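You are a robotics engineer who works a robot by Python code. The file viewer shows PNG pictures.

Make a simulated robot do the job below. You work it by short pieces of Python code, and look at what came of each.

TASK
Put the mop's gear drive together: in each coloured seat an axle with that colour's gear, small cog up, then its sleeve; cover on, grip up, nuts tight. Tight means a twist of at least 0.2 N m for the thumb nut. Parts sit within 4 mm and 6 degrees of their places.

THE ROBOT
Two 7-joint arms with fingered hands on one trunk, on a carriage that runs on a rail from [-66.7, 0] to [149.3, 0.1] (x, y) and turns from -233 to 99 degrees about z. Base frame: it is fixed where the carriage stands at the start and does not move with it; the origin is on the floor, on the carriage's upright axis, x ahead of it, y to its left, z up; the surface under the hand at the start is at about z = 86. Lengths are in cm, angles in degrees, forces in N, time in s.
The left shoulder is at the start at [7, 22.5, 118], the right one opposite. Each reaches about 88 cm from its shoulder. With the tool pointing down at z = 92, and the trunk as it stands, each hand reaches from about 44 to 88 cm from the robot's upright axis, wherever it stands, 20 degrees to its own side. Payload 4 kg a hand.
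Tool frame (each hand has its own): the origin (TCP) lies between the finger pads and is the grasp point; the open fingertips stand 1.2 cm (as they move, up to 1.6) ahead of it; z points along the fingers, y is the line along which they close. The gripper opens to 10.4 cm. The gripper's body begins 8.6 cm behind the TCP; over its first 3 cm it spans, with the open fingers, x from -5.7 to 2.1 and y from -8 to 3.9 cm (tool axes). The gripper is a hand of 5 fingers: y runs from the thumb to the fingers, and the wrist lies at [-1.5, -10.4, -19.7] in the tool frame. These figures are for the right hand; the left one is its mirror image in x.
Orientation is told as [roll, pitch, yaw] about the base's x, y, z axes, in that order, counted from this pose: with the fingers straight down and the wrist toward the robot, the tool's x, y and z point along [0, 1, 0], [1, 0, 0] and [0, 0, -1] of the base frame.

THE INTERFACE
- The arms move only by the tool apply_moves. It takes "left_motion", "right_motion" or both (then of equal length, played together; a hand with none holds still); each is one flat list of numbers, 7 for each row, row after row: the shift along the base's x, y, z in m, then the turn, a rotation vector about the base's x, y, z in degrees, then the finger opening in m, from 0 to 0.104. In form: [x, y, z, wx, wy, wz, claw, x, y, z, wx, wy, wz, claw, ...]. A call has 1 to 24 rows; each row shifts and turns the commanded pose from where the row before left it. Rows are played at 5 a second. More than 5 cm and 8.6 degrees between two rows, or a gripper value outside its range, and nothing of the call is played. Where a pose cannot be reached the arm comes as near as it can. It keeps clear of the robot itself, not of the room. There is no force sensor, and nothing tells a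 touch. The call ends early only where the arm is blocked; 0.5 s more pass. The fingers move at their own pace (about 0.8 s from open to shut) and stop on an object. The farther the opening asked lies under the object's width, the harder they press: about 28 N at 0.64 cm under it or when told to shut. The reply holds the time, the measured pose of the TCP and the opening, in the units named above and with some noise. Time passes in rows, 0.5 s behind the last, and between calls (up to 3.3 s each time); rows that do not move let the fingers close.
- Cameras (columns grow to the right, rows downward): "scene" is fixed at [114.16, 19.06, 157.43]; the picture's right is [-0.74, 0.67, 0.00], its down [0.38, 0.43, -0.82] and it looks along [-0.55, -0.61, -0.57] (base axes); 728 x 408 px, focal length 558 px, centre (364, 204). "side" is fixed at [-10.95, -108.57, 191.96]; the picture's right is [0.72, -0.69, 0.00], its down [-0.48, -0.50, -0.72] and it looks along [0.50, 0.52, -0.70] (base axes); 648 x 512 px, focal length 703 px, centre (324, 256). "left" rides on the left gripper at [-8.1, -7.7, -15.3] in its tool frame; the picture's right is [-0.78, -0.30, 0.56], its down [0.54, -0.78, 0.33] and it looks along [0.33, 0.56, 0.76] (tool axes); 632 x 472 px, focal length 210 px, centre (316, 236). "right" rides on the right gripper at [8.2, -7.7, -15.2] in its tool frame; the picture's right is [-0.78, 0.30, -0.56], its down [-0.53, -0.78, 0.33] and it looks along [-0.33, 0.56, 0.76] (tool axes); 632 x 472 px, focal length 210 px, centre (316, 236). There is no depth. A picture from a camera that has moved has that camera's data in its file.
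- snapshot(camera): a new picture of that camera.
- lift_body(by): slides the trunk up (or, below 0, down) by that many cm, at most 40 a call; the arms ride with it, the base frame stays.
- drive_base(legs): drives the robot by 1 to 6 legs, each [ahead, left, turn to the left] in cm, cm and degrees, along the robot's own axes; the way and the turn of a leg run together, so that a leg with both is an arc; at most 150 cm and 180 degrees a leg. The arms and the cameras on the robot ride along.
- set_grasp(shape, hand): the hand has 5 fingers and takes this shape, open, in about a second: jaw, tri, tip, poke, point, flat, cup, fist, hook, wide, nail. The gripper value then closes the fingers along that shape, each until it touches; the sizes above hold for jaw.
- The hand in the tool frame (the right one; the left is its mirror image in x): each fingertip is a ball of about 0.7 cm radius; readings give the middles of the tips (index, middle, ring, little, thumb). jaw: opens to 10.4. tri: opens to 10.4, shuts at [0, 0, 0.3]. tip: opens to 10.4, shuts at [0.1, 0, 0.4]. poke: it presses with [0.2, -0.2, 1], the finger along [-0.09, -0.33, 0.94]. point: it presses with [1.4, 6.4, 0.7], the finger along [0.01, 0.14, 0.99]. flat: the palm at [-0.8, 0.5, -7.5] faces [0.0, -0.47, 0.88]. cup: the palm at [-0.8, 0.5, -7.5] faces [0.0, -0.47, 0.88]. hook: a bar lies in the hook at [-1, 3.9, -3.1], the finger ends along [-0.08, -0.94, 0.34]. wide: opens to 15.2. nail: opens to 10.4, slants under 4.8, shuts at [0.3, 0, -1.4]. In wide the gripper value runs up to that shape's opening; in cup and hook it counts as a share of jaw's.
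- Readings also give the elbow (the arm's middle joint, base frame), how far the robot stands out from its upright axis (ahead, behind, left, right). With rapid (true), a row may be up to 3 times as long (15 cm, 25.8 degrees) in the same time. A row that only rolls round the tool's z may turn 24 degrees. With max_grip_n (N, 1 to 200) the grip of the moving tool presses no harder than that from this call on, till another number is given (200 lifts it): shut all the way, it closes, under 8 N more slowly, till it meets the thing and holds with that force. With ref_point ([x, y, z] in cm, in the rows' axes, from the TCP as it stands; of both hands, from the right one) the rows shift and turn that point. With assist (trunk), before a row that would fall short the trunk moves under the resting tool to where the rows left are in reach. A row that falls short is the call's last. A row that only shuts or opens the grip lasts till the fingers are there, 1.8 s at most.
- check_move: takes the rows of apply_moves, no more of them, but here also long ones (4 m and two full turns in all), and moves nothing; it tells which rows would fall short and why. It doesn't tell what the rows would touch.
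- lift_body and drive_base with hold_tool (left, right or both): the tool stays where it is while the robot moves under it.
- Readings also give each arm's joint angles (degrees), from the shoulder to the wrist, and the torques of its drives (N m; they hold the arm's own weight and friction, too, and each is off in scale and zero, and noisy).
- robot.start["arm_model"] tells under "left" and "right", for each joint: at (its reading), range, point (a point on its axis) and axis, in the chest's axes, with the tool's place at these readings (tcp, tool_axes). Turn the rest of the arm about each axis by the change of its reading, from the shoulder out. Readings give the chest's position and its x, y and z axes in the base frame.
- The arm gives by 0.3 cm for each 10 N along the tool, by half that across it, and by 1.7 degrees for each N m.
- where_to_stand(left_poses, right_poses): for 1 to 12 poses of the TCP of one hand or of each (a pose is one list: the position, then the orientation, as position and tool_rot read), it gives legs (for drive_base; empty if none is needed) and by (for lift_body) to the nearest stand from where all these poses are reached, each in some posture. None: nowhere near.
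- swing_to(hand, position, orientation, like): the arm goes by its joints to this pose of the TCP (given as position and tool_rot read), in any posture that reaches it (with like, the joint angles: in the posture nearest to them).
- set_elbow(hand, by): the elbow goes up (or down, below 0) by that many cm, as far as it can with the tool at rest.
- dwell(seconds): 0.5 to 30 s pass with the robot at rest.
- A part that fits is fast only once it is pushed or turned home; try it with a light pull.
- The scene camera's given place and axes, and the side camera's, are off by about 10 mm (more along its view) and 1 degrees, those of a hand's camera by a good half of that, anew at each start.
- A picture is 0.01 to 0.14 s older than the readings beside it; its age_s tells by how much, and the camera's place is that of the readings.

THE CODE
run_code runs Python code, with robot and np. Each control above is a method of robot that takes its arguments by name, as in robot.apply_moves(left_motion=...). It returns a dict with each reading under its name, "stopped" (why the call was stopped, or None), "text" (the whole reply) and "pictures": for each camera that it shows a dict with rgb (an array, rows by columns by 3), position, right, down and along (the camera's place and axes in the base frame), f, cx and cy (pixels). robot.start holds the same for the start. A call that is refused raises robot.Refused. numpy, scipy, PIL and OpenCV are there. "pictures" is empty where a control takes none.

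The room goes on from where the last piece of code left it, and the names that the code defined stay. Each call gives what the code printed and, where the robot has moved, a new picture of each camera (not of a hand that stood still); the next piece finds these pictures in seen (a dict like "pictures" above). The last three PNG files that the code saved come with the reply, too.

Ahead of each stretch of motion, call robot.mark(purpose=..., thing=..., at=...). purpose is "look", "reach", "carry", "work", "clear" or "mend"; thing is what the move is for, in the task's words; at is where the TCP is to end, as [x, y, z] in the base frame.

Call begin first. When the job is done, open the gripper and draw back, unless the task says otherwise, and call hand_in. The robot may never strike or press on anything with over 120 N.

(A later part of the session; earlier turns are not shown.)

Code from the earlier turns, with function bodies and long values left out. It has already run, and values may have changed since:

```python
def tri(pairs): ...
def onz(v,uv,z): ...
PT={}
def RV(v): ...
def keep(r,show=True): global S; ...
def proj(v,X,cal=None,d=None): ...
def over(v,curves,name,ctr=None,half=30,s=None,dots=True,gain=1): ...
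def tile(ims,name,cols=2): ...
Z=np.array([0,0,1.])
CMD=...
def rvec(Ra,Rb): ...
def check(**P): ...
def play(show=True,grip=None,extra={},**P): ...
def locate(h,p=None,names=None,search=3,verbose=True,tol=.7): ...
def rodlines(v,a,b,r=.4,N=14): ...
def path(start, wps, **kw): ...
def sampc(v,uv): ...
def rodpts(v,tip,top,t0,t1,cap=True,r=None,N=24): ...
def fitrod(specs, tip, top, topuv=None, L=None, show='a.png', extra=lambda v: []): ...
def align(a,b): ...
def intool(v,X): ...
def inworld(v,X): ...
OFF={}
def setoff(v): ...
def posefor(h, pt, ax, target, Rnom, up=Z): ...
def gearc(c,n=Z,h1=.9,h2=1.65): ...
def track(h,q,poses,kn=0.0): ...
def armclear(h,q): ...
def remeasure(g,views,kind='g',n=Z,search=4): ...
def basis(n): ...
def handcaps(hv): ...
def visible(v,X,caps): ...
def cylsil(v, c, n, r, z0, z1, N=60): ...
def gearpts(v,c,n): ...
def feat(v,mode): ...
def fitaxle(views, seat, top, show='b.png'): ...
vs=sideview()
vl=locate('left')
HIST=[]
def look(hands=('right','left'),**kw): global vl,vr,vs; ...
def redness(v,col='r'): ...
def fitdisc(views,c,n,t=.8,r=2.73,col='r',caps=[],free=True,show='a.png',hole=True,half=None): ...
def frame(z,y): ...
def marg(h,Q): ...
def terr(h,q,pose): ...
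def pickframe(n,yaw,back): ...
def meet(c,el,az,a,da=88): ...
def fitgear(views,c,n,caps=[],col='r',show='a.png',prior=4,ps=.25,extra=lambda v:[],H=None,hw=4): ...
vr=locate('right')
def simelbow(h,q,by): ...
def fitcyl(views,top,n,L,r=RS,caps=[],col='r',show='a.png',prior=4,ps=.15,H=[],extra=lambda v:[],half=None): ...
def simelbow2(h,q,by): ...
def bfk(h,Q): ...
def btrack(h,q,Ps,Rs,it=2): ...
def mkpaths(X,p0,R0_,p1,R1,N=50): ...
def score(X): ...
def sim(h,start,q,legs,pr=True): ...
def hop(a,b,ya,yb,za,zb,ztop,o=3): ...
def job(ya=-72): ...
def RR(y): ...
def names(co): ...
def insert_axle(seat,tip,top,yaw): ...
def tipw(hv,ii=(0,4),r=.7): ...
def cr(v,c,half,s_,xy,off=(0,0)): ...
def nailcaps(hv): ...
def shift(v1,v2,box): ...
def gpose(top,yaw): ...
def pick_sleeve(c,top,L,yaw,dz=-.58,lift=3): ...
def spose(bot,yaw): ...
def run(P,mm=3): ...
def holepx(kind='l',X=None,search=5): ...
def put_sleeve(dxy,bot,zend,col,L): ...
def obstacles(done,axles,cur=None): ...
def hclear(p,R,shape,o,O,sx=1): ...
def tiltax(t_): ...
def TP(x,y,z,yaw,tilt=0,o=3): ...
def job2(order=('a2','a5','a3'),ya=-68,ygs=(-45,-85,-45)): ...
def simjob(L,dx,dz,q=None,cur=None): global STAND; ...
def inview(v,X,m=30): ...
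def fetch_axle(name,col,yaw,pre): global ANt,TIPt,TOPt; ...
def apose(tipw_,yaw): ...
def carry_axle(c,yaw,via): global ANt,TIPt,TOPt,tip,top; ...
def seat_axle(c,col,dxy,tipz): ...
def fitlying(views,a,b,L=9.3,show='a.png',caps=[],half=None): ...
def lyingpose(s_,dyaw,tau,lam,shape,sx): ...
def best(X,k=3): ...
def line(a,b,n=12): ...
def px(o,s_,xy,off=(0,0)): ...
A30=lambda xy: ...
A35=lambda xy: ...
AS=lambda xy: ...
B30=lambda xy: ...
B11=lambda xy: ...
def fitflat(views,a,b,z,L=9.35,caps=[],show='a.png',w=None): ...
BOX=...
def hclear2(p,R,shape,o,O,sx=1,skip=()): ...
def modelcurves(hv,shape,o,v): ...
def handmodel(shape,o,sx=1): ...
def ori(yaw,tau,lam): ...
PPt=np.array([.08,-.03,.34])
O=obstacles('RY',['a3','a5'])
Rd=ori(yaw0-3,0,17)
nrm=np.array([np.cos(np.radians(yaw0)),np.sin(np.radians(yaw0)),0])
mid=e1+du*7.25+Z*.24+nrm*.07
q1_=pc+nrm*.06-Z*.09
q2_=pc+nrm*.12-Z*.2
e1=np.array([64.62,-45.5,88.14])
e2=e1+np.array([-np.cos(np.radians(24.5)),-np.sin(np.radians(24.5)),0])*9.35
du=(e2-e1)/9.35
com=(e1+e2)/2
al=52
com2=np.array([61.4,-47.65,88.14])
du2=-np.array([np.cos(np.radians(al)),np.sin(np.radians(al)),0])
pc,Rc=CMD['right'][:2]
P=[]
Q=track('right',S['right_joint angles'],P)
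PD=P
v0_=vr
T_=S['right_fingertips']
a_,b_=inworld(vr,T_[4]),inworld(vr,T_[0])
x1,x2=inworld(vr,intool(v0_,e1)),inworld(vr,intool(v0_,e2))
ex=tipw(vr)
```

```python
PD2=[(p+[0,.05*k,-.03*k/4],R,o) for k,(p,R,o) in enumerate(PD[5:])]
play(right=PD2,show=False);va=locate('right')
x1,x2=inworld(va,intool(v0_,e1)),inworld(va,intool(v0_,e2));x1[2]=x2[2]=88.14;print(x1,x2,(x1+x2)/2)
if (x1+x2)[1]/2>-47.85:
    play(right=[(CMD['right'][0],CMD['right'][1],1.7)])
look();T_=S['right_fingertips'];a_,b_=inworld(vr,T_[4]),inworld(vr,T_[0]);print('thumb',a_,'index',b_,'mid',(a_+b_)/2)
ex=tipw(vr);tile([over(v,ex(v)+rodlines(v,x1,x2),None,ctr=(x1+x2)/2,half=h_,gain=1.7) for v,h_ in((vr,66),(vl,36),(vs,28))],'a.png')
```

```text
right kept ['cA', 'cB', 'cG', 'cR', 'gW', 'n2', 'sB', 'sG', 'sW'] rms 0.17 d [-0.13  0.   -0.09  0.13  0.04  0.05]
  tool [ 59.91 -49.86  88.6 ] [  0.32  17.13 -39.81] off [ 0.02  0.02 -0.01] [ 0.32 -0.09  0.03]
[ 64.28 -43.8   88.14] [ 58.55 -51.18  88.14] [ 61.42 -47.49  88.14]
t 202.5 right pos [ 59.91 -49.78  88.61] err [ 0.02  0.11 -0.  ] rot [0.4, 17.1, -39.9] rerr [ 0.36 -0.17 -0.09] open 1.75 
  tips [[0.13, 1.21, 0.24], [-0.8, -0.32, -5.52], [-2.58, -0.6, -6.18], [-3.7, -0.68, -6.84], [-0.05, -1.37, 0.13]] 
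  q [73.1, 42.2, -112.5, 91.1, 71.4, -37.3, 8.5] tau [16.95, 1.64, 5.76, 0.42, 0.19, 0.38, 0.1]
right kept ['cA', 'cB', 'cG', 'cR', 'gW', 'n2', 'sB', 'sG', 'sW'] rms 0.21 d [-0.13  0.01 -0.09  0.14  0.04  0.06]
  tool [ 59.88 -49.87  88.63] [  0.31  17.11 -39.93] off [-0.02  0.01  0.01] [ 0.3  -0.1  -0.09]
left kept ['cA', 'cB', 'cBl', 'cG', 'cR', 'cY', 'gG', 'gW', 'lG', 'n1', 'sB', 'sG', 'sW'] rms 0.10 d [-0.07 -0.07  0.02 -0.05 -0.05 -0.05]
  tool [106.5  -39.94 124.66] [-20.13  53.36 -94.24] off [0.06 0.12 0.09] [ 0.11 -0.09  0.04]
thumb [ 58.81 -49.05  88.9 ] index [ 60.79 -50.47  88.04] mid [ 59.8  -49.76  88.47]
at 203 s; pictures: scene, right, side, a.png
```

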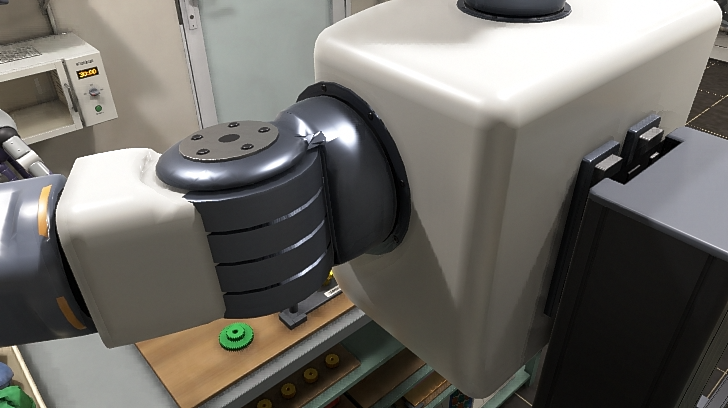

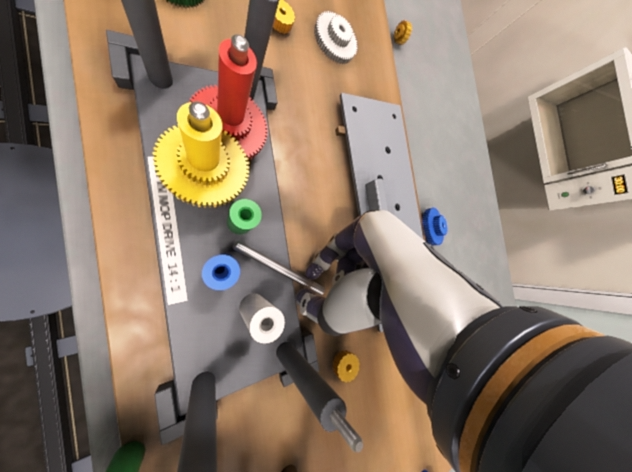

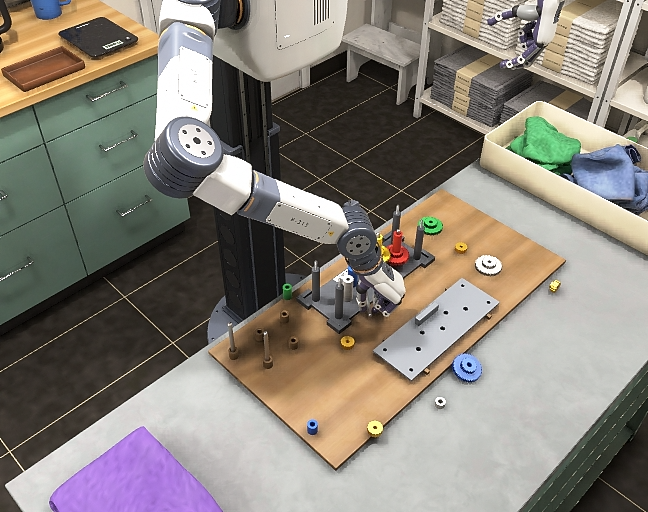

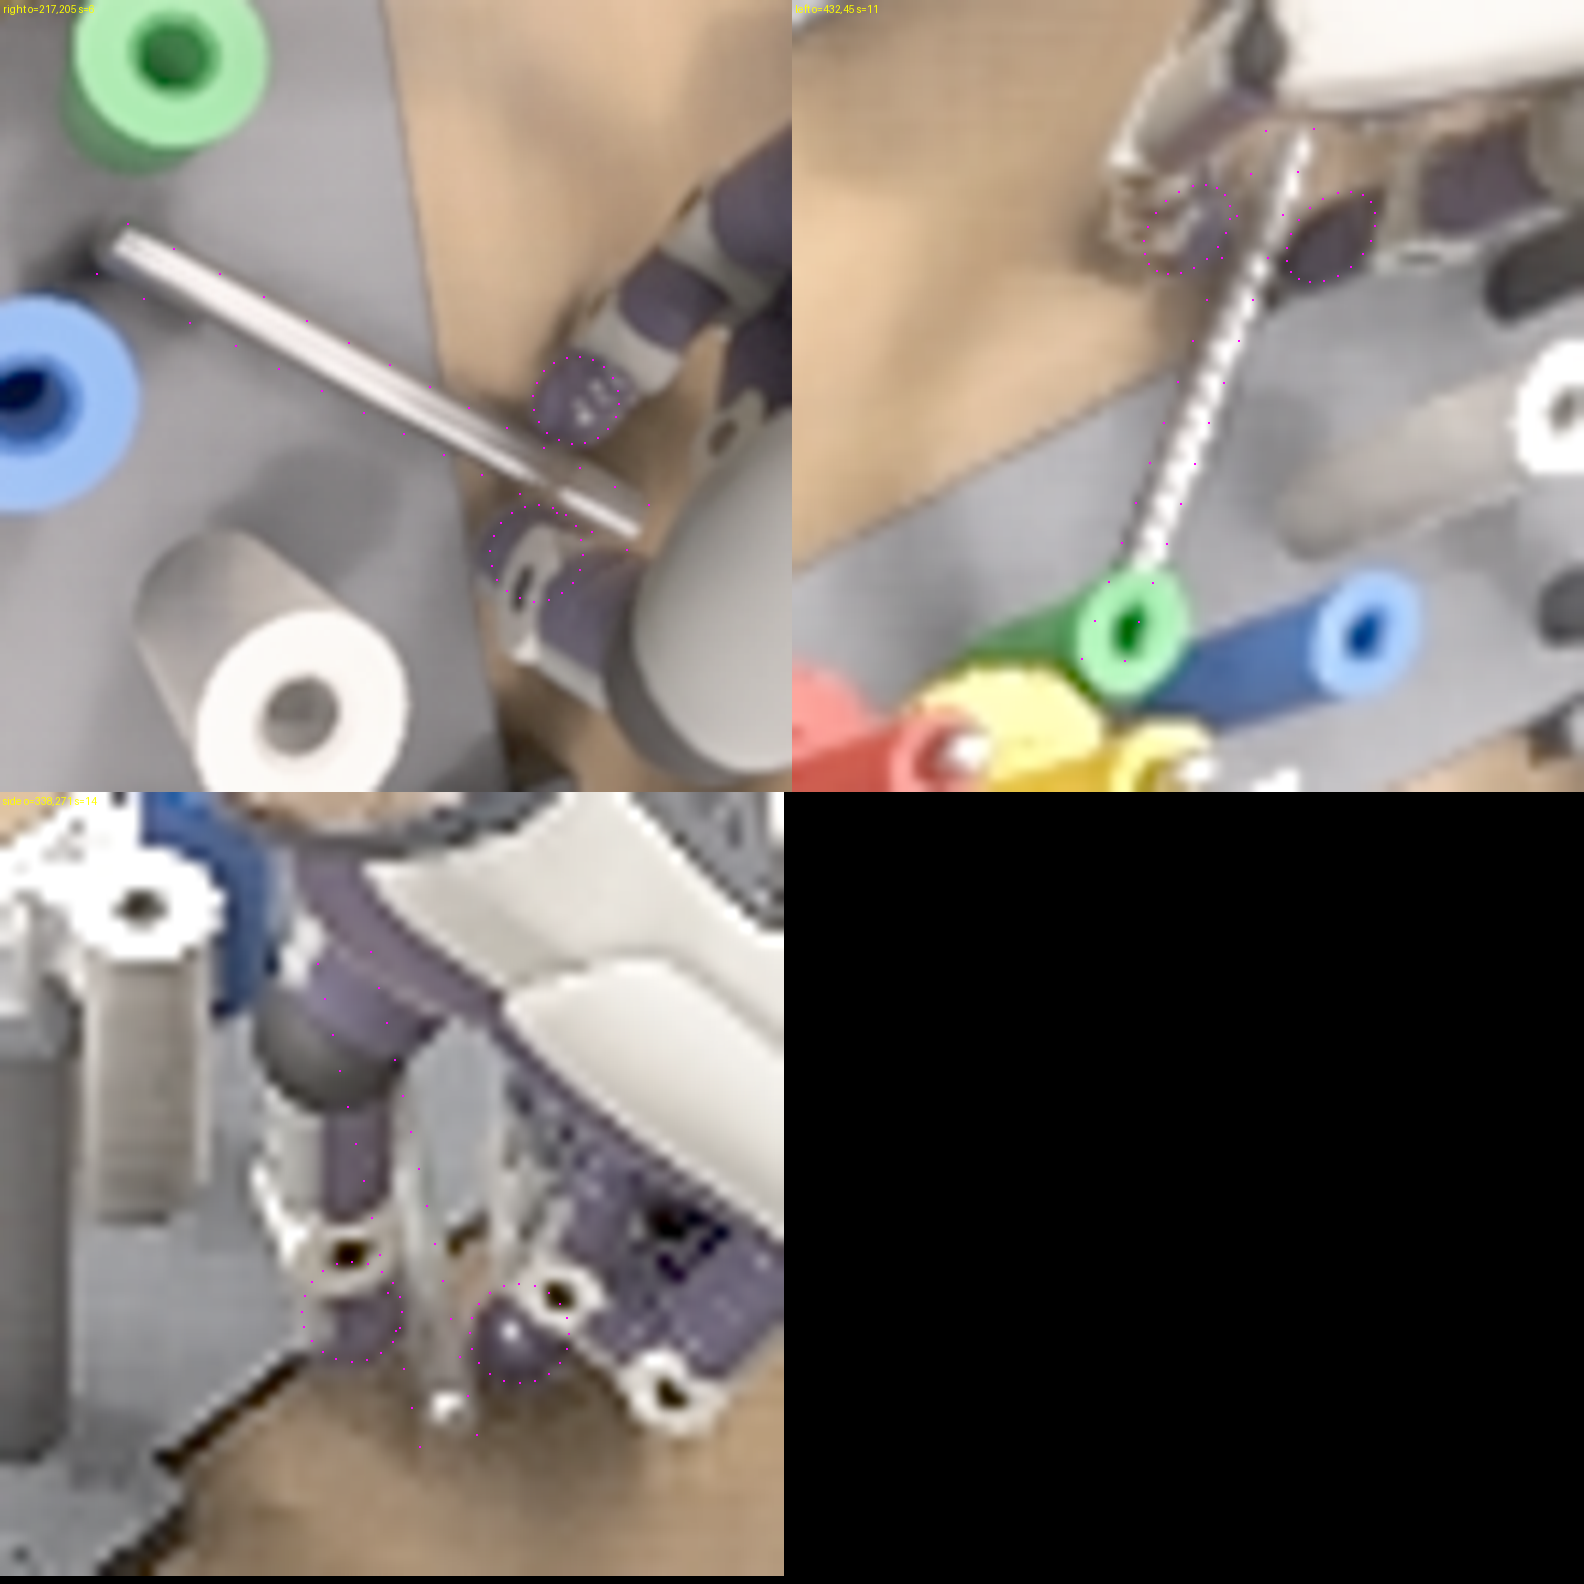

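```python
cp=handcaps(vr)
for z_ in(88.1,88.2,88.3,88.4):
    a_,b_=fitflat([vr,vl,vs],x1,x2,z_,caps=[(PT['sG']-Z*3,PT['sG'],1.1)]+[(a,b,r_*.8) for a,b,r_ in cp],show=None)
ce=x2+[.3,.4,0]
tile([over(v,[],None,ctr=ce,half=h_,gain=1.8) if False else over(v,[x2[None]],None,ctr=ce,half=h_,gain=1.8) for v,h_ in((vr,20),(vs,12))]+[over(v,[x1[None]],None,ctr=x1,half=h_,gain=1.2) for v,h_ in((vr,20),)],'a.png')
```

```text
[ 64.37 -43.75  88.1 ] [ 58.66 -51.16  88.1 ] angle 52.4 -174.10008424760446
[ 64.51 -43.85  88.2 ] [ 58.71 -51.18  88.2 ] angle 51.7 -173.1915604380163
[ 64.32 -43.61  88.3 ] [ 58.72 -51.09  88.3 ] angle 53.2 -171.55379417511844
[ 64.37 -43.58  88.4 ] [ 58.74 -51.04  88.4 ] angle 52.9 -174.84415438761792
at 203 s; pictures: a.png
```

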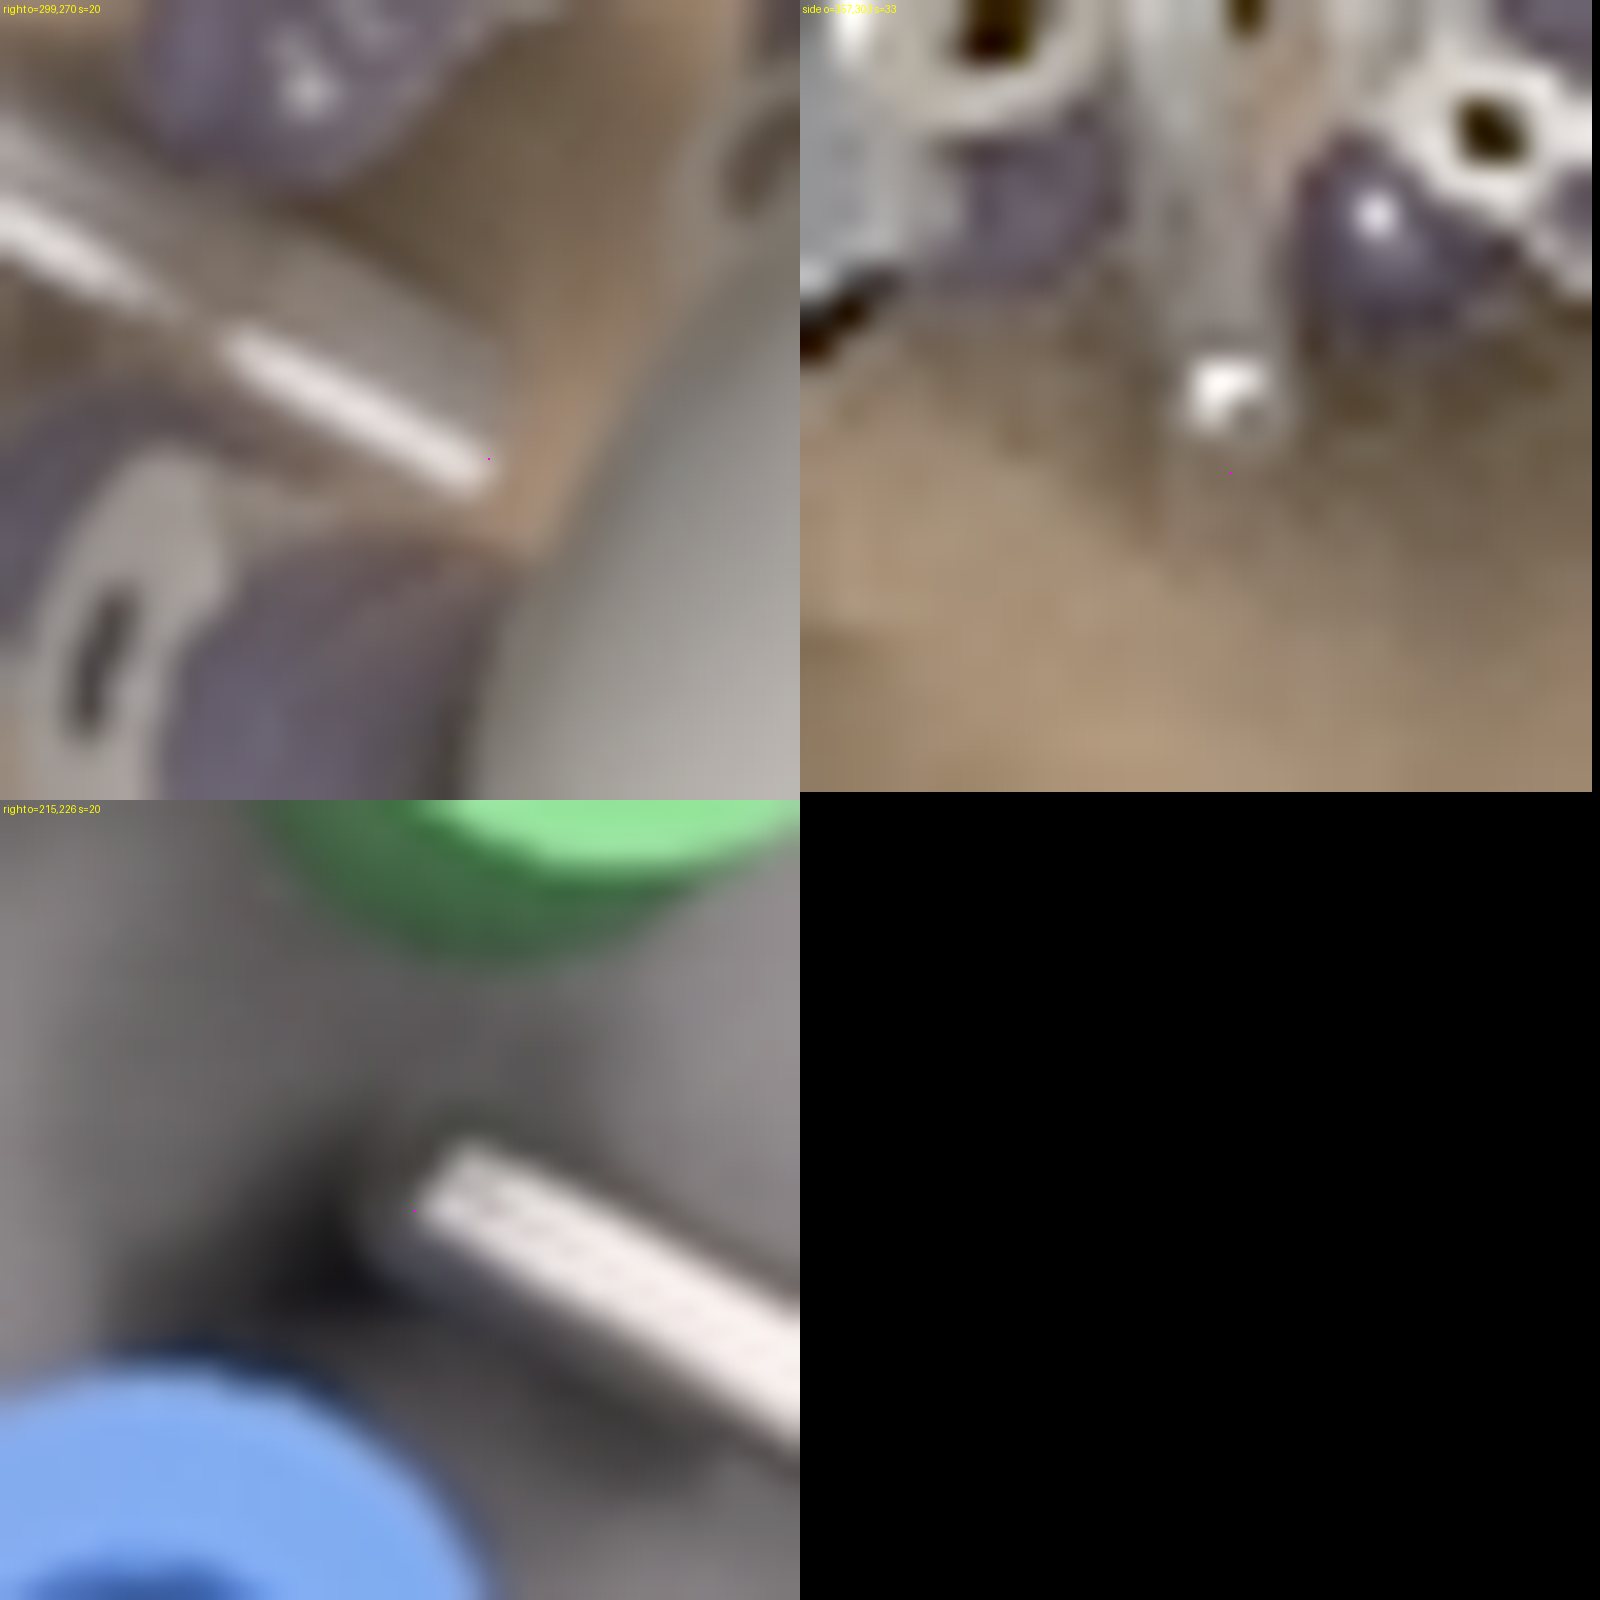

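```python
X=tri([(vr,px((299,270),20,(490,425))),(vs,cr(vs,ce,12,33,(1245,415),(800,0)))]);print('end',X)
# label plane: photo-consistency between two close hand views
from scipy.ndimage import map_coordinates
def planez(v1,v2,c,half,zs):
    gx,gy=np.meshgrid(np.linspace(-half[0],half[0],120),np.linspace(-half[1],half[1],30));out=[]
    for z_ in zs:
        X=np.stack([c[0]+gx,c[1]+gy,gx*0+z_],-1);I=[]
        for v in(v1,v2):
            u=proj(v,X)-.5;g_=map_coordinates(v['rgb'].astype(float).mean(2),[u[...,1],u[...,0]],order=1);I.append((g_-g_.mean())/g_.std())
        out.append((I[0]*I[1]).mean())
    return zs[int(np.argmax(out))].round(2),round(max(out),2)
zs=np.arange(87.4,88.4,.02);cL=onz(vr,np.array([168,235.]),87.8);print(cL)
for i_ in(15,19,20,27,30,38,40):
    print(i_,planez(vr,HIST[i_]['vr'],cL,(4.5,1.1),zs),end=' ')
print('side',planez(vr,HIST[35]['vs'],cL,(4.5,1.1),zs),'left',planez(vr,vl,cL,(4.5,1.1),zs))
```

```text
end [ 58.78 -51.08  88.4 ]
[ 65.87 -39.22  87.8 ]
15 (np.float64(88.0), np.float64(0.88)) 19 (np.float64(87.94), np.float64(0.51)) 20 (np.float64(87.98), np.float64(0.41)) 27 (np.float64(87.78), np.float64(0.14)) 30 (np.float64(87.94), np.float64(0.62)) 38 (np.float64(87.92), np.float64(0.83)) 40 (np.float64(87.6), np.float64(0.97)) side (np.float64(87.92), np.float64(0.49)) left (np.float64(88.38), np.float64(0.68))
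at 203 s; pictures: none, as the robot has not moved
```

```python
BOX['plate']=(52.5,80.1,-48.35,-38.4,87.93);BOX['brk1']=(51.6,55.4,-49.35,-48.45,88.2)
e1=np.array([64.36,-43.62,88.33]);e2=np.array([58.75,-51.1,88.33]);du=(e2-e1)/np.linalg.norm(e2-e1);yaw0=np.degrees(np.arctan2(*(-du)[1::-1]))-90
setoff(vr);OFF['right']=(np.array([0,.03,0.]),np.eye(3))
mid=e2-du*1.1;Rq=ori(yaw0,32,-2.5);pc,Rc=CMD['right'][:2];m0=pc+Rc@PPt+OFF['right'][0]
P=[]
for u in np.linspace(0,1,9)[1:]:
    w_=u*u*(3-2*u)*.4+u*.6;R=RV(rvec(Rc,Rq)*w_)@Rc;m_=m0+(mid-m0)*min(1,w_*1.5);P.append((m_-R@PPt-OFF['right'][0],R,1.7))
print([hclear2(p,R,'tip',1.7,O,1,skip=(0,1,18,19))[:2] for p,R,_ in P])
Q=track('right',S['right_joint angles'],P);cl=[armclear('right',q)[0] for q in Q];print(Q[-1].round(),marg('right',Q),np.round(cl,1),check(right=P)[:30])
print([armclear('right',q)[1].round(1) for q in Q[-1:]])
```

```text
[(0.31, 'board'), (0.39, 'board'), (0.49, 'board'), (0.59, 'board'), (0.69, 'board'), (0.62, 'plate'), (0.55, 'plate'), (0.49, 'plate')]
[ 52.  44. -86.  64. 135. -50. -57.] 28.834201648528364 [1.9 1.7 1.7 2.  2.5 3.1 3.7 4. ] every row is in reach
right fi
[array([ 47.1, -53.4, 100.8])]
at 203 s; pictures: scene, side
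```

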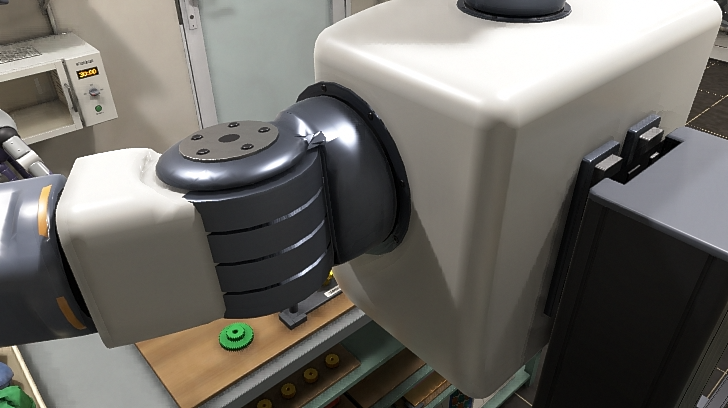

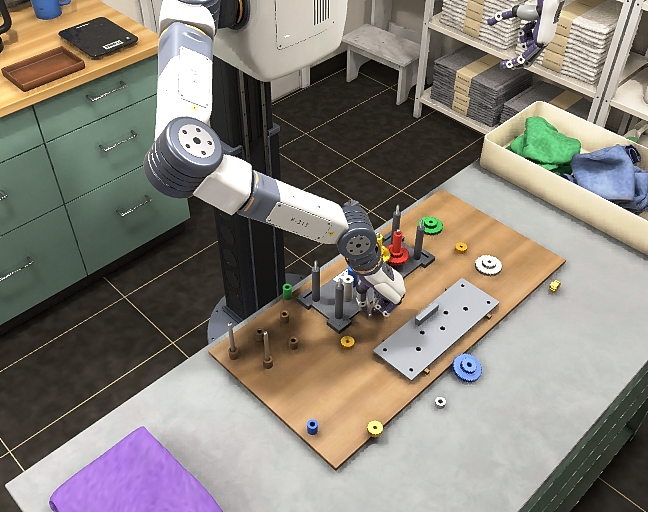

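```python
P=[]
for u in np.linspace(0,1,13)[1:]:
    w_=u*u*(3-2*u)*.6+u*.4;R=RV(rvec(Rc,Rq)*w_)@Rc;m_=m0+(mid-m0)*min(1,w_*1.5);P.append((m_-R@PPt-OFF['right'][0],R,1.7))
Q=track('right',S['right_joint angles'],P)
def mp(m_,yaw,tau): R=ori(yaw,tau,-2.5);return (np.array(m_)-R@PPt,R,None)
for yy in(-37,-45):
    P2=path(list(P[-1]),[mp(mid+Z*3,yaw0,28),mp([61.5,-50,99],yaw0,-10),mp([64.5,-48,102.5],yy,-58),mp([66.3,-44.4,101.3],yy,-58),mp([66.3,-44.4,96.5],yy,-58)],vmax=2.5,wmax=6)
    Q2=track('right',Q[-1],P2);print(len(P2),Q2[::4].round().tolist(),marg('right',Q2),min(armclear('right',q)[0] for q in Q2),hclear2(*P2[-1][:2],'tip',1.5,O))
play(right=P);look();T_=S['right_fingertips'];a_,b_=inworld(vr,T_[4]),inworld(vr,T_[0]);print('thumb',a_,'index',b_,'mid-target',(a_+b_)/2-mid)
ex=tipw(vr);tile([over(v,ex(v)+rodlines(v,e1,e2),None,ctr=mid-du*1.5,half=h_,gain=1.7) for v,h_ in((vr,50),(vl,28),(vs,22))],'a.png')
```

```text
21 [[53.0, 46.0, -86.0, 68.0, 133.0, -49.0, -54.0], [70.0, 55.0, -103.0, 97.0, 100.0, -26.0, -24.0], [72.0, 57.0, -104.0, 116.0, 36.0, -36.0, 28.0], [64.0, 52.0, -101.0, 127.0, 2.0, -62.0, 38.0], [57.0, 41.0, -107.0, 128.0, -22.0, -85.0, 34.0], [50.0, 37.0, -111.0, 121.0, -29.0, -87.0, 39.0]] 15.549758734521447 4.177053526805806 (0.61, 'xY', [0.5, 3.4, -3.2])
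21 [[53.0, 46.0, -86.0, 68.0, 133.0, -49.0, -54.0], [70.0, 55.0, -103.0, 97.0, 100.0, -26.0, -23.0], [72.0, 57.0, -103.0, 117.0, 35.0, -37.0, 29.0], [64.0, 49.0, -102.0, 126.0, 3.0, -68.0, 40.0], [59.0, 36.0, -108.0, 126.0, -18.0, -95.0, 38.0], [52.0, 31.0, -112.0, 119.0, -24.0, -97.0, 43.0]] 15.795623672346252 4.1781560540461475 (1.06, 'xY', [0.6, 3.2, -4.2])
t 205.3 right pos [ 59.36 -50.44  88.6 ] err [0.08 0.02 0.02] rot [32.1, -2.5, -36.7] rerr [ 0.08 -0.06  0.17] open 1.75 
  tips [[-0.05, 1.5, 0.39], [-0.81, -0.38, -4.72], [-2.5, -0.7, -5.49], [-3.8, -0.85, -6.09], [-0.04, -1.62, 0.21]] 
  q [51.7, 43.6, -84.5, 64.1, 133.6, -51.1, -55.8] tau [17.69, 6.89, 5.15, 1.52, 0.72, -0.14, 0.12]
right kept ['cA', 'cB', 'cG', 'cR', 'gW', 'lW', 'n1', 'n2', 'sB', 'sG', 'sW'] rms 0.16 d [-0.11 -0.1   0.09  0.11  0.02  0.12]
  tool [ 59.34 -50.49  88.48] [ 31.96  -2.56 -36.77] off [ 0.06 -0.03 -0.1 ] [-0.07 -0.02  0.09]
left kept ['cA', 'cB', 'cBl', 'cG', 'cR', 'cY', 'gG', 'gW', 'lG', 'n1', 'sB', 'sG', 'sW'] rms 0.11 d [-0.09 -0.08  0.01 -0.06 -0.03 -0.05]
  tool [106.51 -39.99 124.66] [-20.15  53.39 -94.25] off [0.07 0.08 0.08] [ 0.14 -0.08  0.05]
thumb [ 58.09 -49.46  88.21] index [ 60.65 -51.26  88.19] mid-target [-0.04 -0.14 -0.13]
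at 205 s; pictures: scene, right, side, a.png
```

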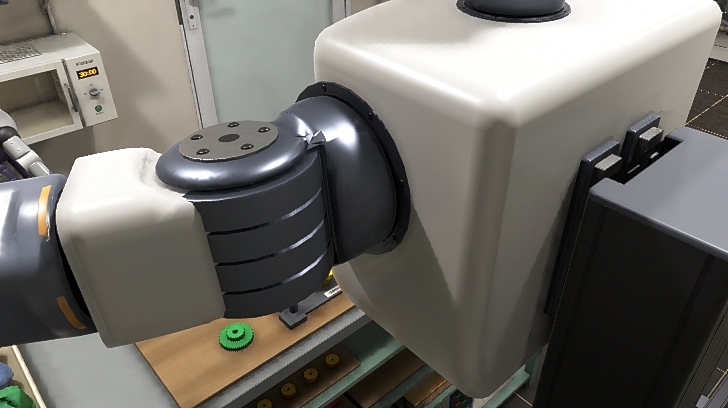

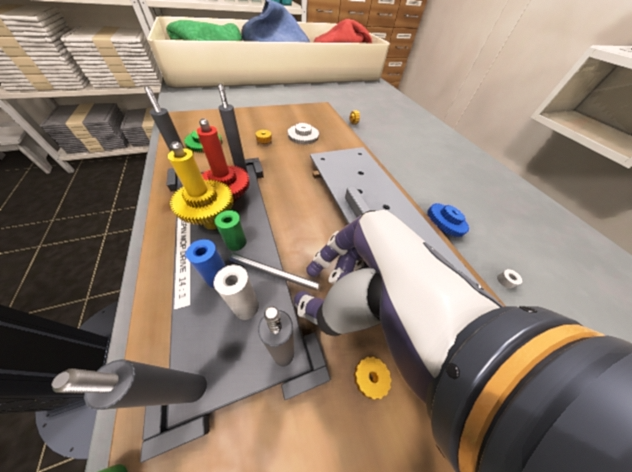

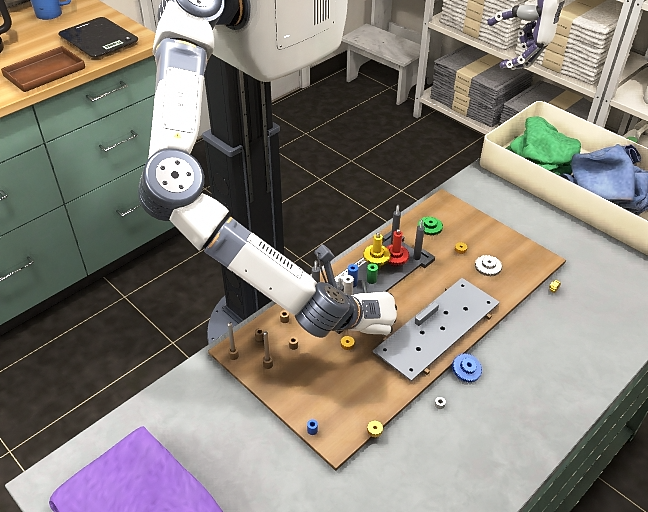

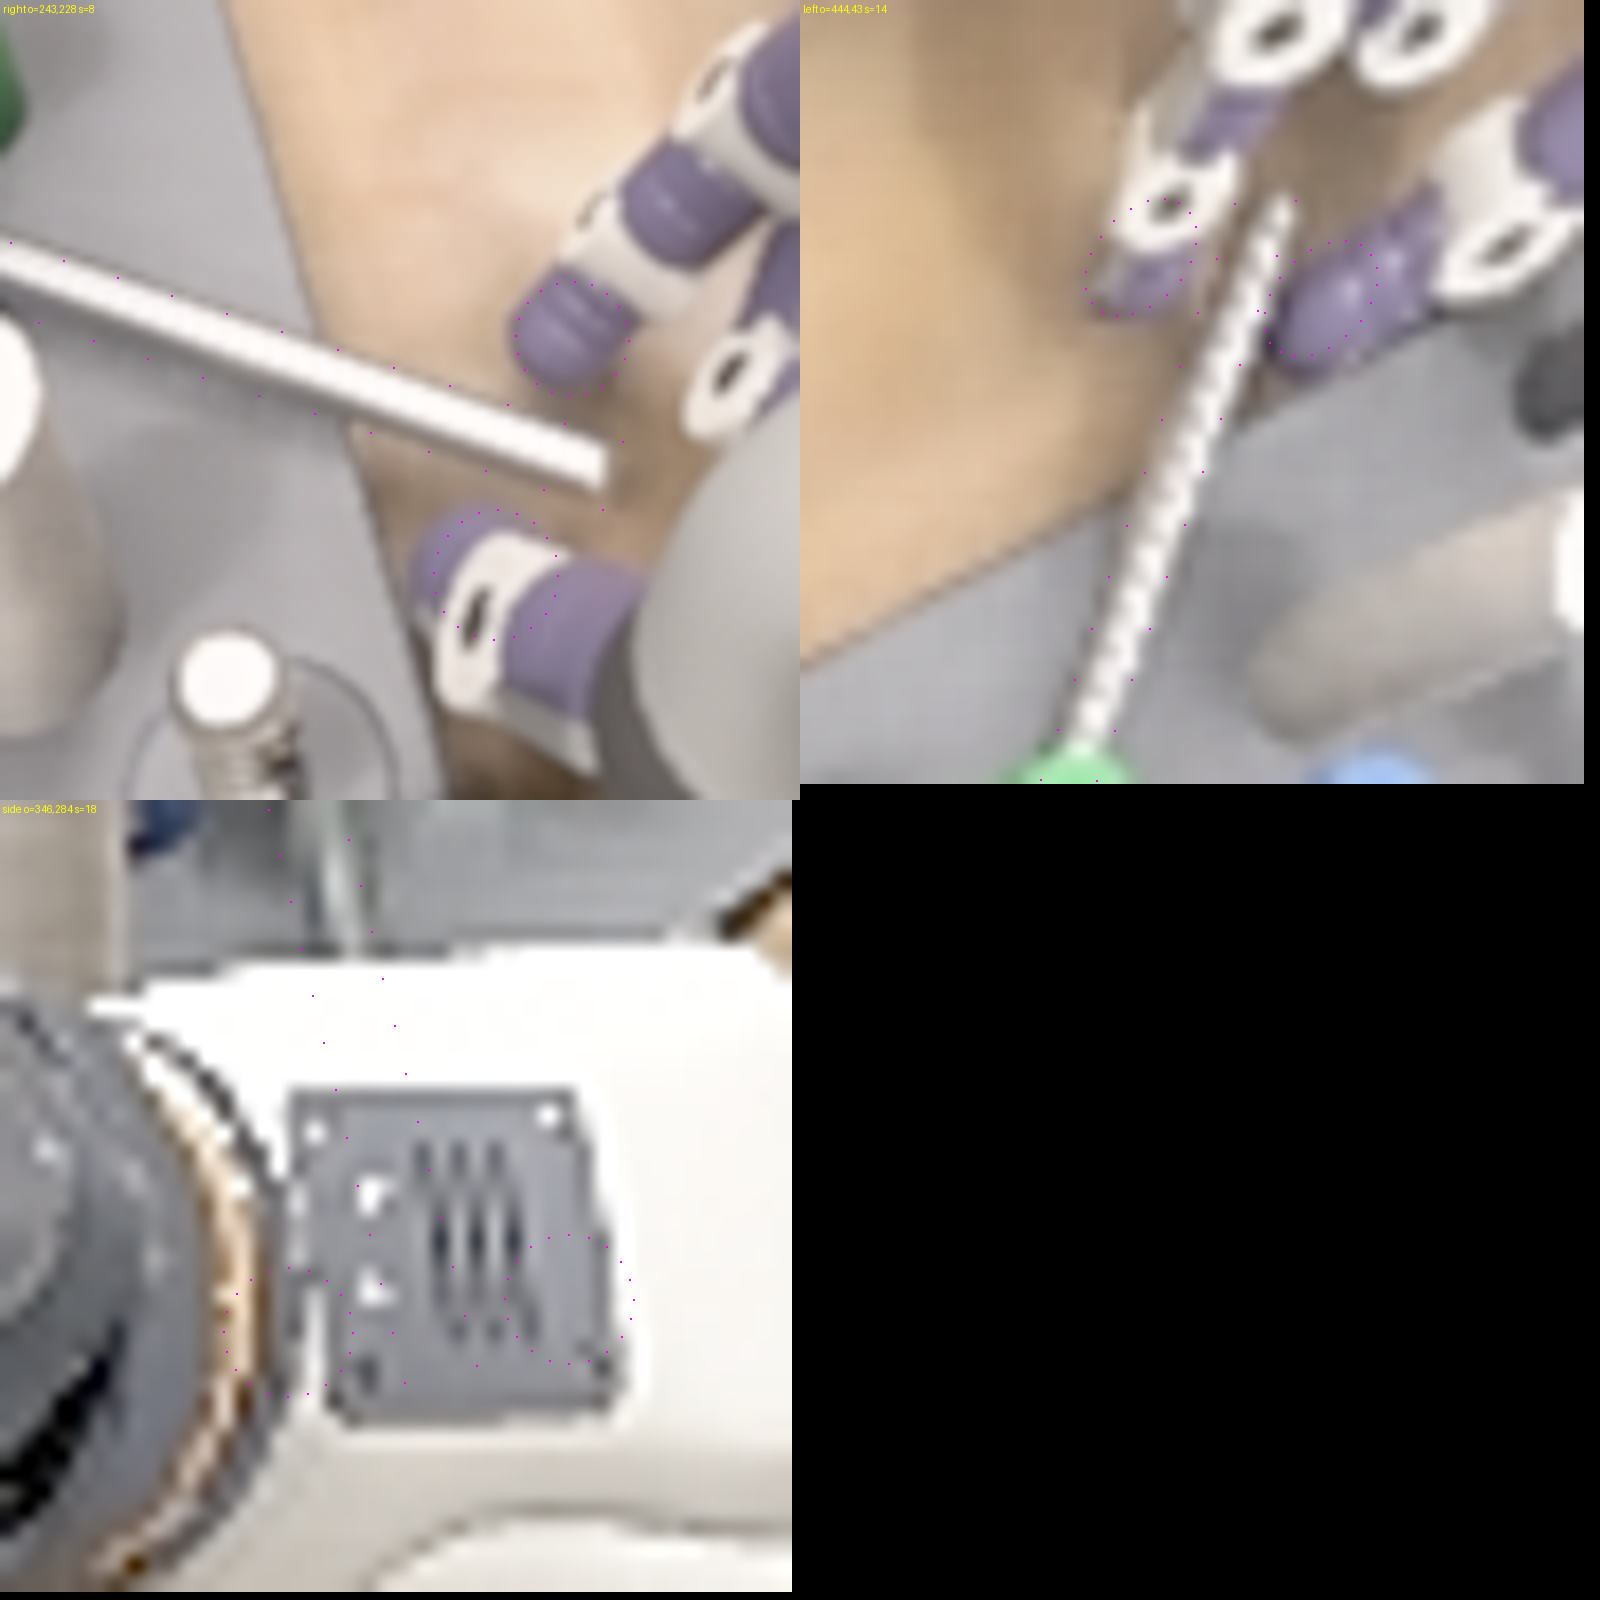

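```python
pc,Rc=CMD['right'][:2]
play(right=[(pc+[.03,.07,.02],Rc,0)],grip=6);va=locate('right')
pc=CMD['right'][0]
play(right=path(CMD['right'],[(pc+Z*1.6,Rc,None)],vmax=.7,acc=.6));look()
x1,x2=inworld(vr,intool(va,e1)),inworld(vr,intool(va,e2))
ex=tipw(vr);tile([over(va,rodlines(va,e1,e2),None,ctr=mid-du*3,half=66,gain=1.5)]+[over(v,ex(v)+rodlines(v,x1,x2),None,ctr=(x1+x2)/2,half=h_,gain=1.5) for v,h_ in((vr,66),(vl,36),(vs,28))],'a.png')
```

```text
t 206.7 right pos [ 59.37 -50.43  88.59] err [ 0.06 -0.04 -0.01] rot [32.1, -2.5, -36.8] rerr [ 0.08 -0.06  0.07] open 0.63 
  tips [[0.16, 0.84, 0.41], [-0.87, -0.43, -5.15], [-2.46, -0.72, -6.0], [-3.58, -0.88, -6.65], [-0.01, -0.94, 0.35]] 
  q [51.7, 43.8, -84.6, 64.6, 133.4, -50.9, -55.5] tau [16.91, 5.89, 5.59, 1.05, 0.77, -0.11, 0.05]
right kept ['cA', 'cB', 'cG', 'cR', 'gW', 'lW', 'n1', 'n2', 'sB', 'sG', 'sW'] rms 0.22 d [-0.17 -0.07 -0.09 -0.04  0.07  0.13]
  tool [ 59.37 -50.38  88.51] [ 31.84  -2.52 -36.79] off [ 0.06  0.01 -0.09] [-0.14  0.08  0.07]
t 207.9 right pos [ 59.34 -50.43  90.28] err [ 0.03 -0.04  0.08] rot [32.1, -2.5, -36.7] rerr [ 0.08 -0.06  0.17] open 0.48 
  tips [[0.16, 0.84, 0.41], [-0.83, -0.17, -5.81], [-2.58, -0.55, -6.57], [-3.75, -0.61, -7.1], [-0.01, -0.94, 0.35]] 
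  q [53.0, 45.5, -84.6, 67.7, 132.4, -50.7, -53.1] tau [17.15, 6.29, 5.75, 1.31, 0.79, -0.14, 0.12]
right kept ['cA', 'cB', 'cR', 'cY', 'gW', 'lW', 'n1', 'n2', 'sB', 'sG', 'sW'] rms 0.26 d [-0.12 -0.01 -0.04  0.11  0.01  0.03]
  tool [ 59.39 -50.37  90.11] [ 31.79  -2.52 -36.77] off [ 0.08  0.02 -0.09] [-0.18  0.11  0.1 ]
left kept ['cA', 'cB', 'cBl', 'cG', 'cR', 'cY', 'gG', 'gW', 'lG', 'n1', 'sB', 'sG', 'sW'] rms 0.11 d [-0.09 -0.08  0.02 -0.05 -0.03 -0.05]
  tool [106.51 -39.98 124.64] [-20.18  53.39 -94.27] off [0.07 0.09 0.07] [ 0.13 -0.06  0.05]
at 208 s; pictures: scene, right, side, a.png
```

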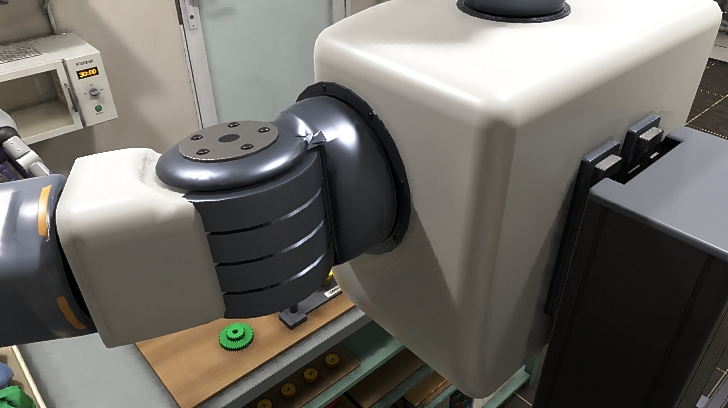

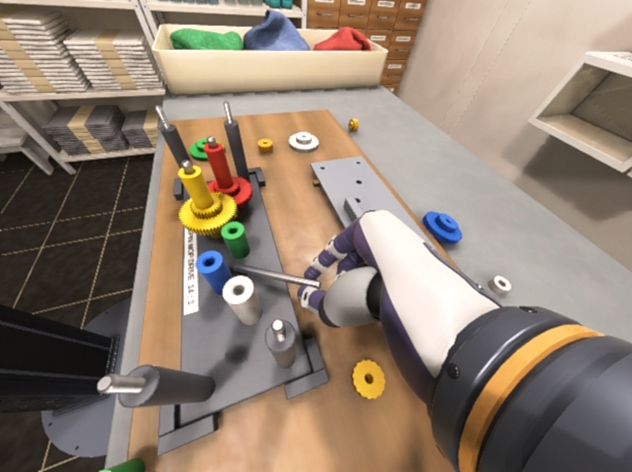

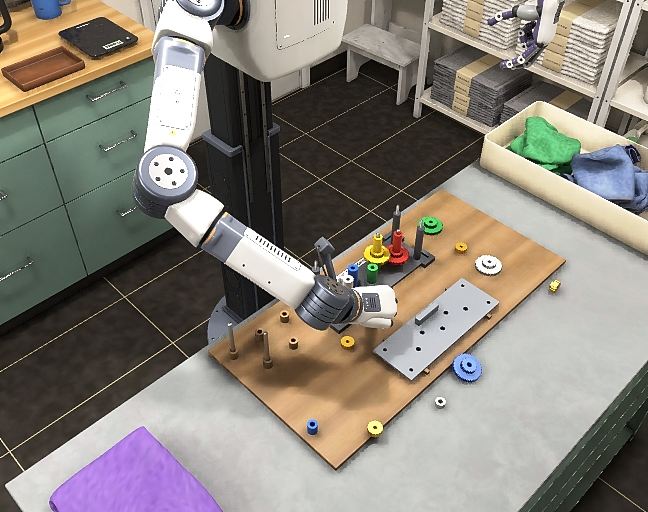

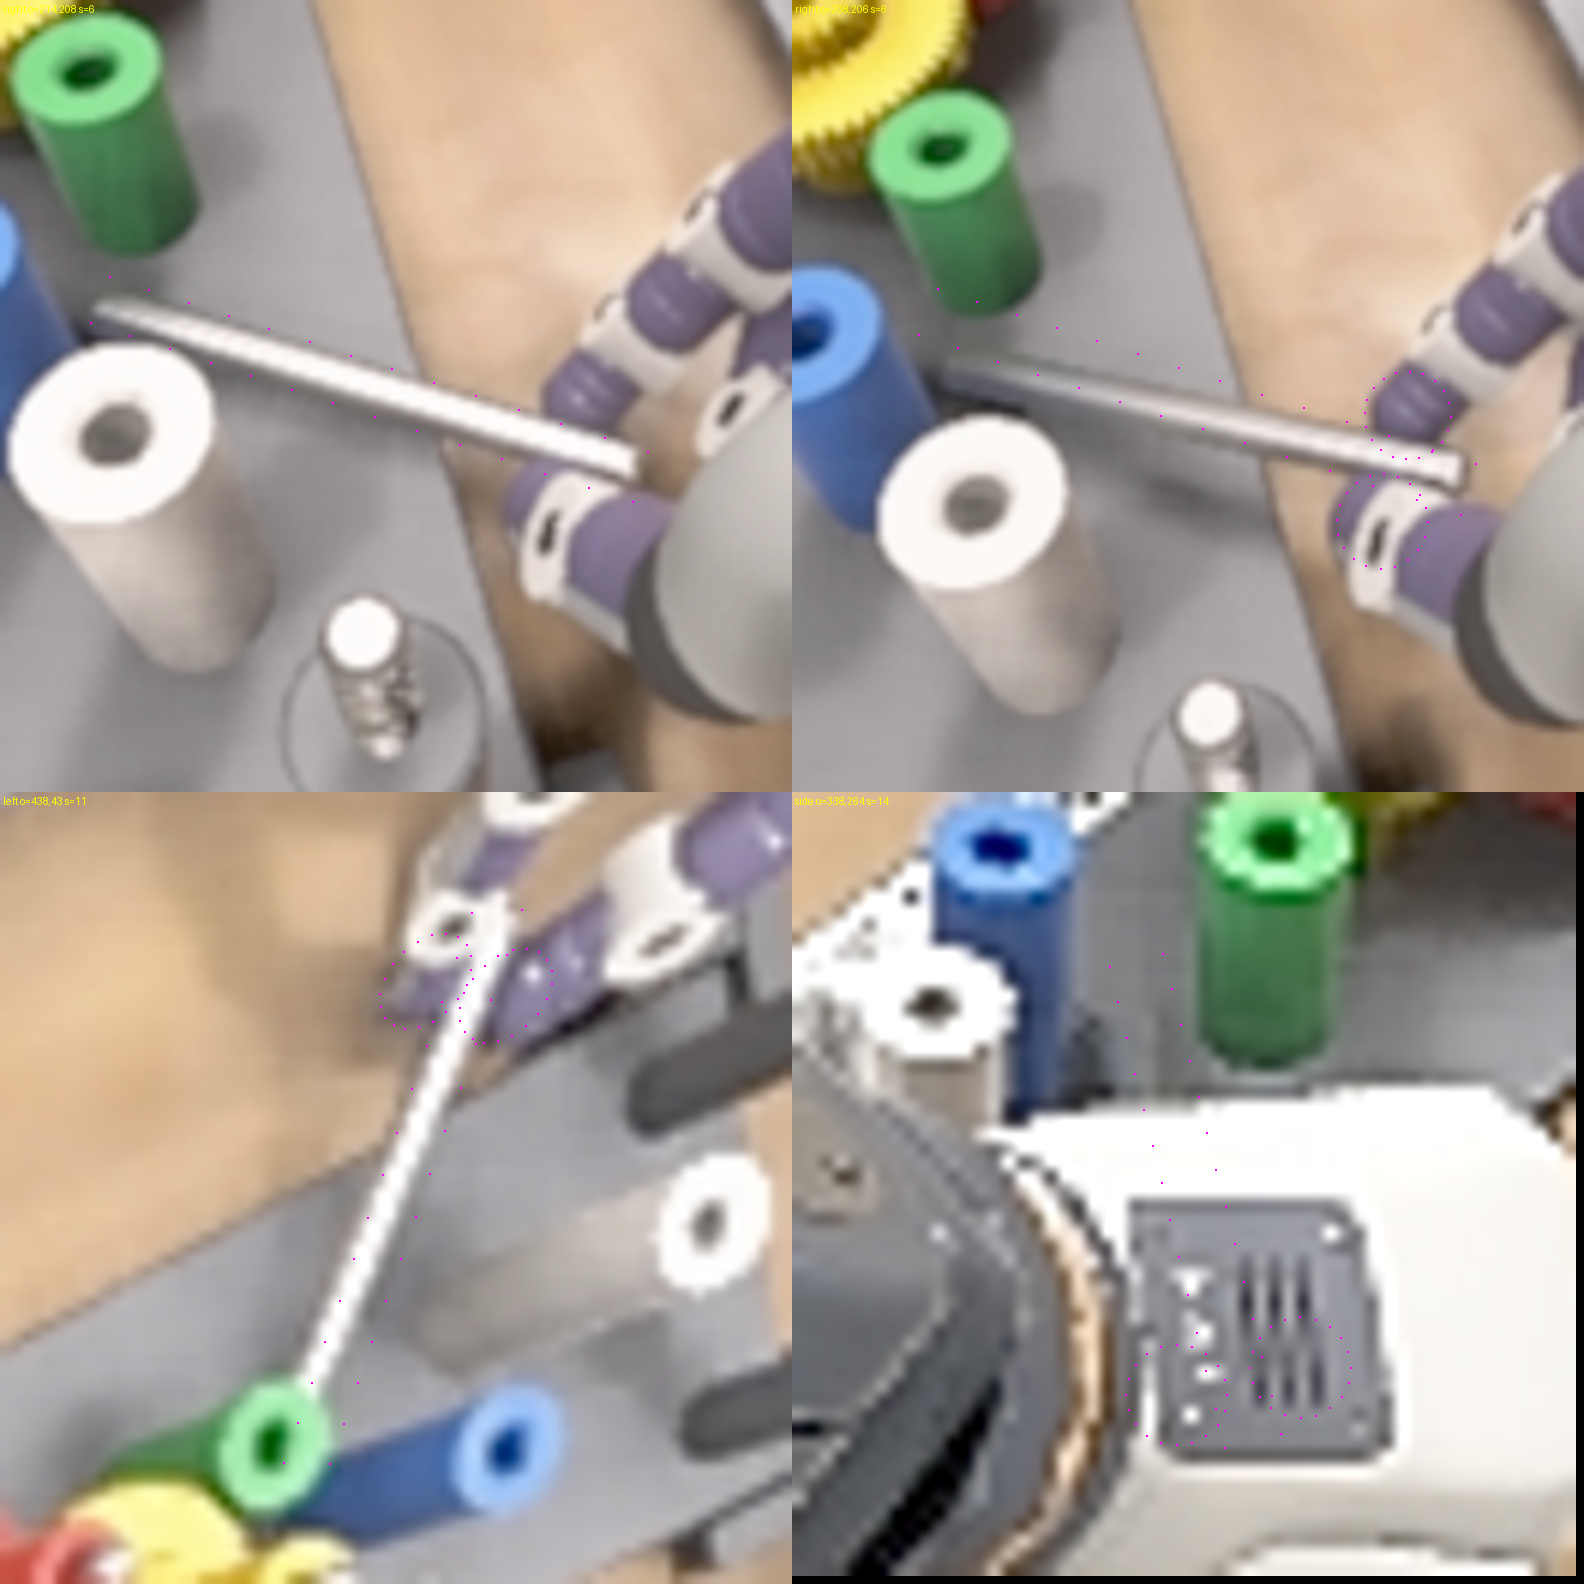

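```python
setoff(vr);pc,Rc=CMD['right'][:2];m0=inworld(vr,PPt+[0,0,.04]);foot=e1.copy()-du*0;rad=np.linalg.norm(m0-foot);th0=np.degrees(np.arcsin((m0[2]-foot[2])/rad));print(rad,th0)
hd=(m0-foot)*[1,1,0];hd/=np.linalg.norm(hd);P=[]
for u in np.linspace(0,1,11)[1:]:
    t_=np.radians(th0+(60-th0)*(u*u*(3-2*u)*.4+u*.6));m_=foot+rad*(hd*np.cos(t_)+Z*np.sin(t_))-Z*.2*np.sin(t_)
    P.append((pc+m_-m0,Rc,0))
print([hclear2(p,R,'tip',.5,O,1)[:2] for p,R,_ in P])
if min(hclear2(p,R,'tip',.5,O,1)[0] for p,R,_ in P)>.3 and run(P):
    look();top0=inworld(vr,[.08,-.05,-.6]);d_=(foot-inworld(vr,PPt));d_/=np.linalg.norm(d_)
    tip,top=fitrod([(vr,0,6,True,1),(vl,0,6,True,.8)],inworld(vr,PPt)+d_*8.3,inworld(vr,PPt)-d_*1.0,L=9.35)
    print(intool(vr,tip),intool(vr,top))
```

```text
8.247686799207855 10.444202054238099
[(1.45, 'pFR'), (1.34, 'pFR'), (1.16, 'pFR'), (0.94, 'pFR'), (0.74, 'pFR'), (0.8, 'pFR'), (0.73, 'pFRs'), (0.81, 'pFRs'), (1.03, 'pFRs'), (1.29, 'pFRs')]
10 [ 57.  53. -88.  86. 128. -44. -41.] marg 31.7 j2 53 clear 4.6 every row is in reach
t 210.4 right pos [ 61.72 -47.28  95.64] err [ 0.04 -0.1  -0.03] rot [32.4, -2.5, -36.8] rerr [ 0.32 -0.24  0.09] open 0.48 
  tips [[0.16, 0.84, 0.41], [-0.83, -0.17, -5.81], [-2.58, -0.55, -6.57], [-3.75, -0.61, -7.1], [-0.01, -0.94, 0.35]] 
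  q [57.8, 53.0, -88.2, 85.7, 128.3, -44.7, -41.2] tau [15.04, 5.6, 6.59, 1.27, 0.81, -0.05, 0.06]
right kept ['cA', 'cB', 'gG', 'gW', 'n1', 'n2', 'sB', 'sG', 'sW'] rms 0.23 d [-0.06 -0.02 -0.04  0.06  0.02 -0.03]
  tool [ 61.76 -47.16  95.64] [ 32.27  -2.49 -36.85] off [ 0.08  0.02 -0.03] [ 0.22 -0.15  0.03]
left kept ['cA', 'cB', 'cBl', 'cG', 'cR', 'cY', 'gG', 'gW', 'lG', 'n1', 'sG', 'sW'] rms 0.10 d [-0.09 -0.06  0.04 -0.03 -0.03 -0.05]
  tool [106.52 -39.96 124.63] [-20.19  53.36 -94.27] off [0.08 0.11 0.06] [ 0.11 -0.05  0.06]
tip [ 64.71 -43.56  88.19] top [ 61.8  -47.5   96.17] L 9.36 lean deg [-17.81 -24.11] score -66.7
[-0.05 -0.13  8.78] [ 0.07  0.26 -0.57]
at 210 s; pictures: scene, right, side, a.png
```

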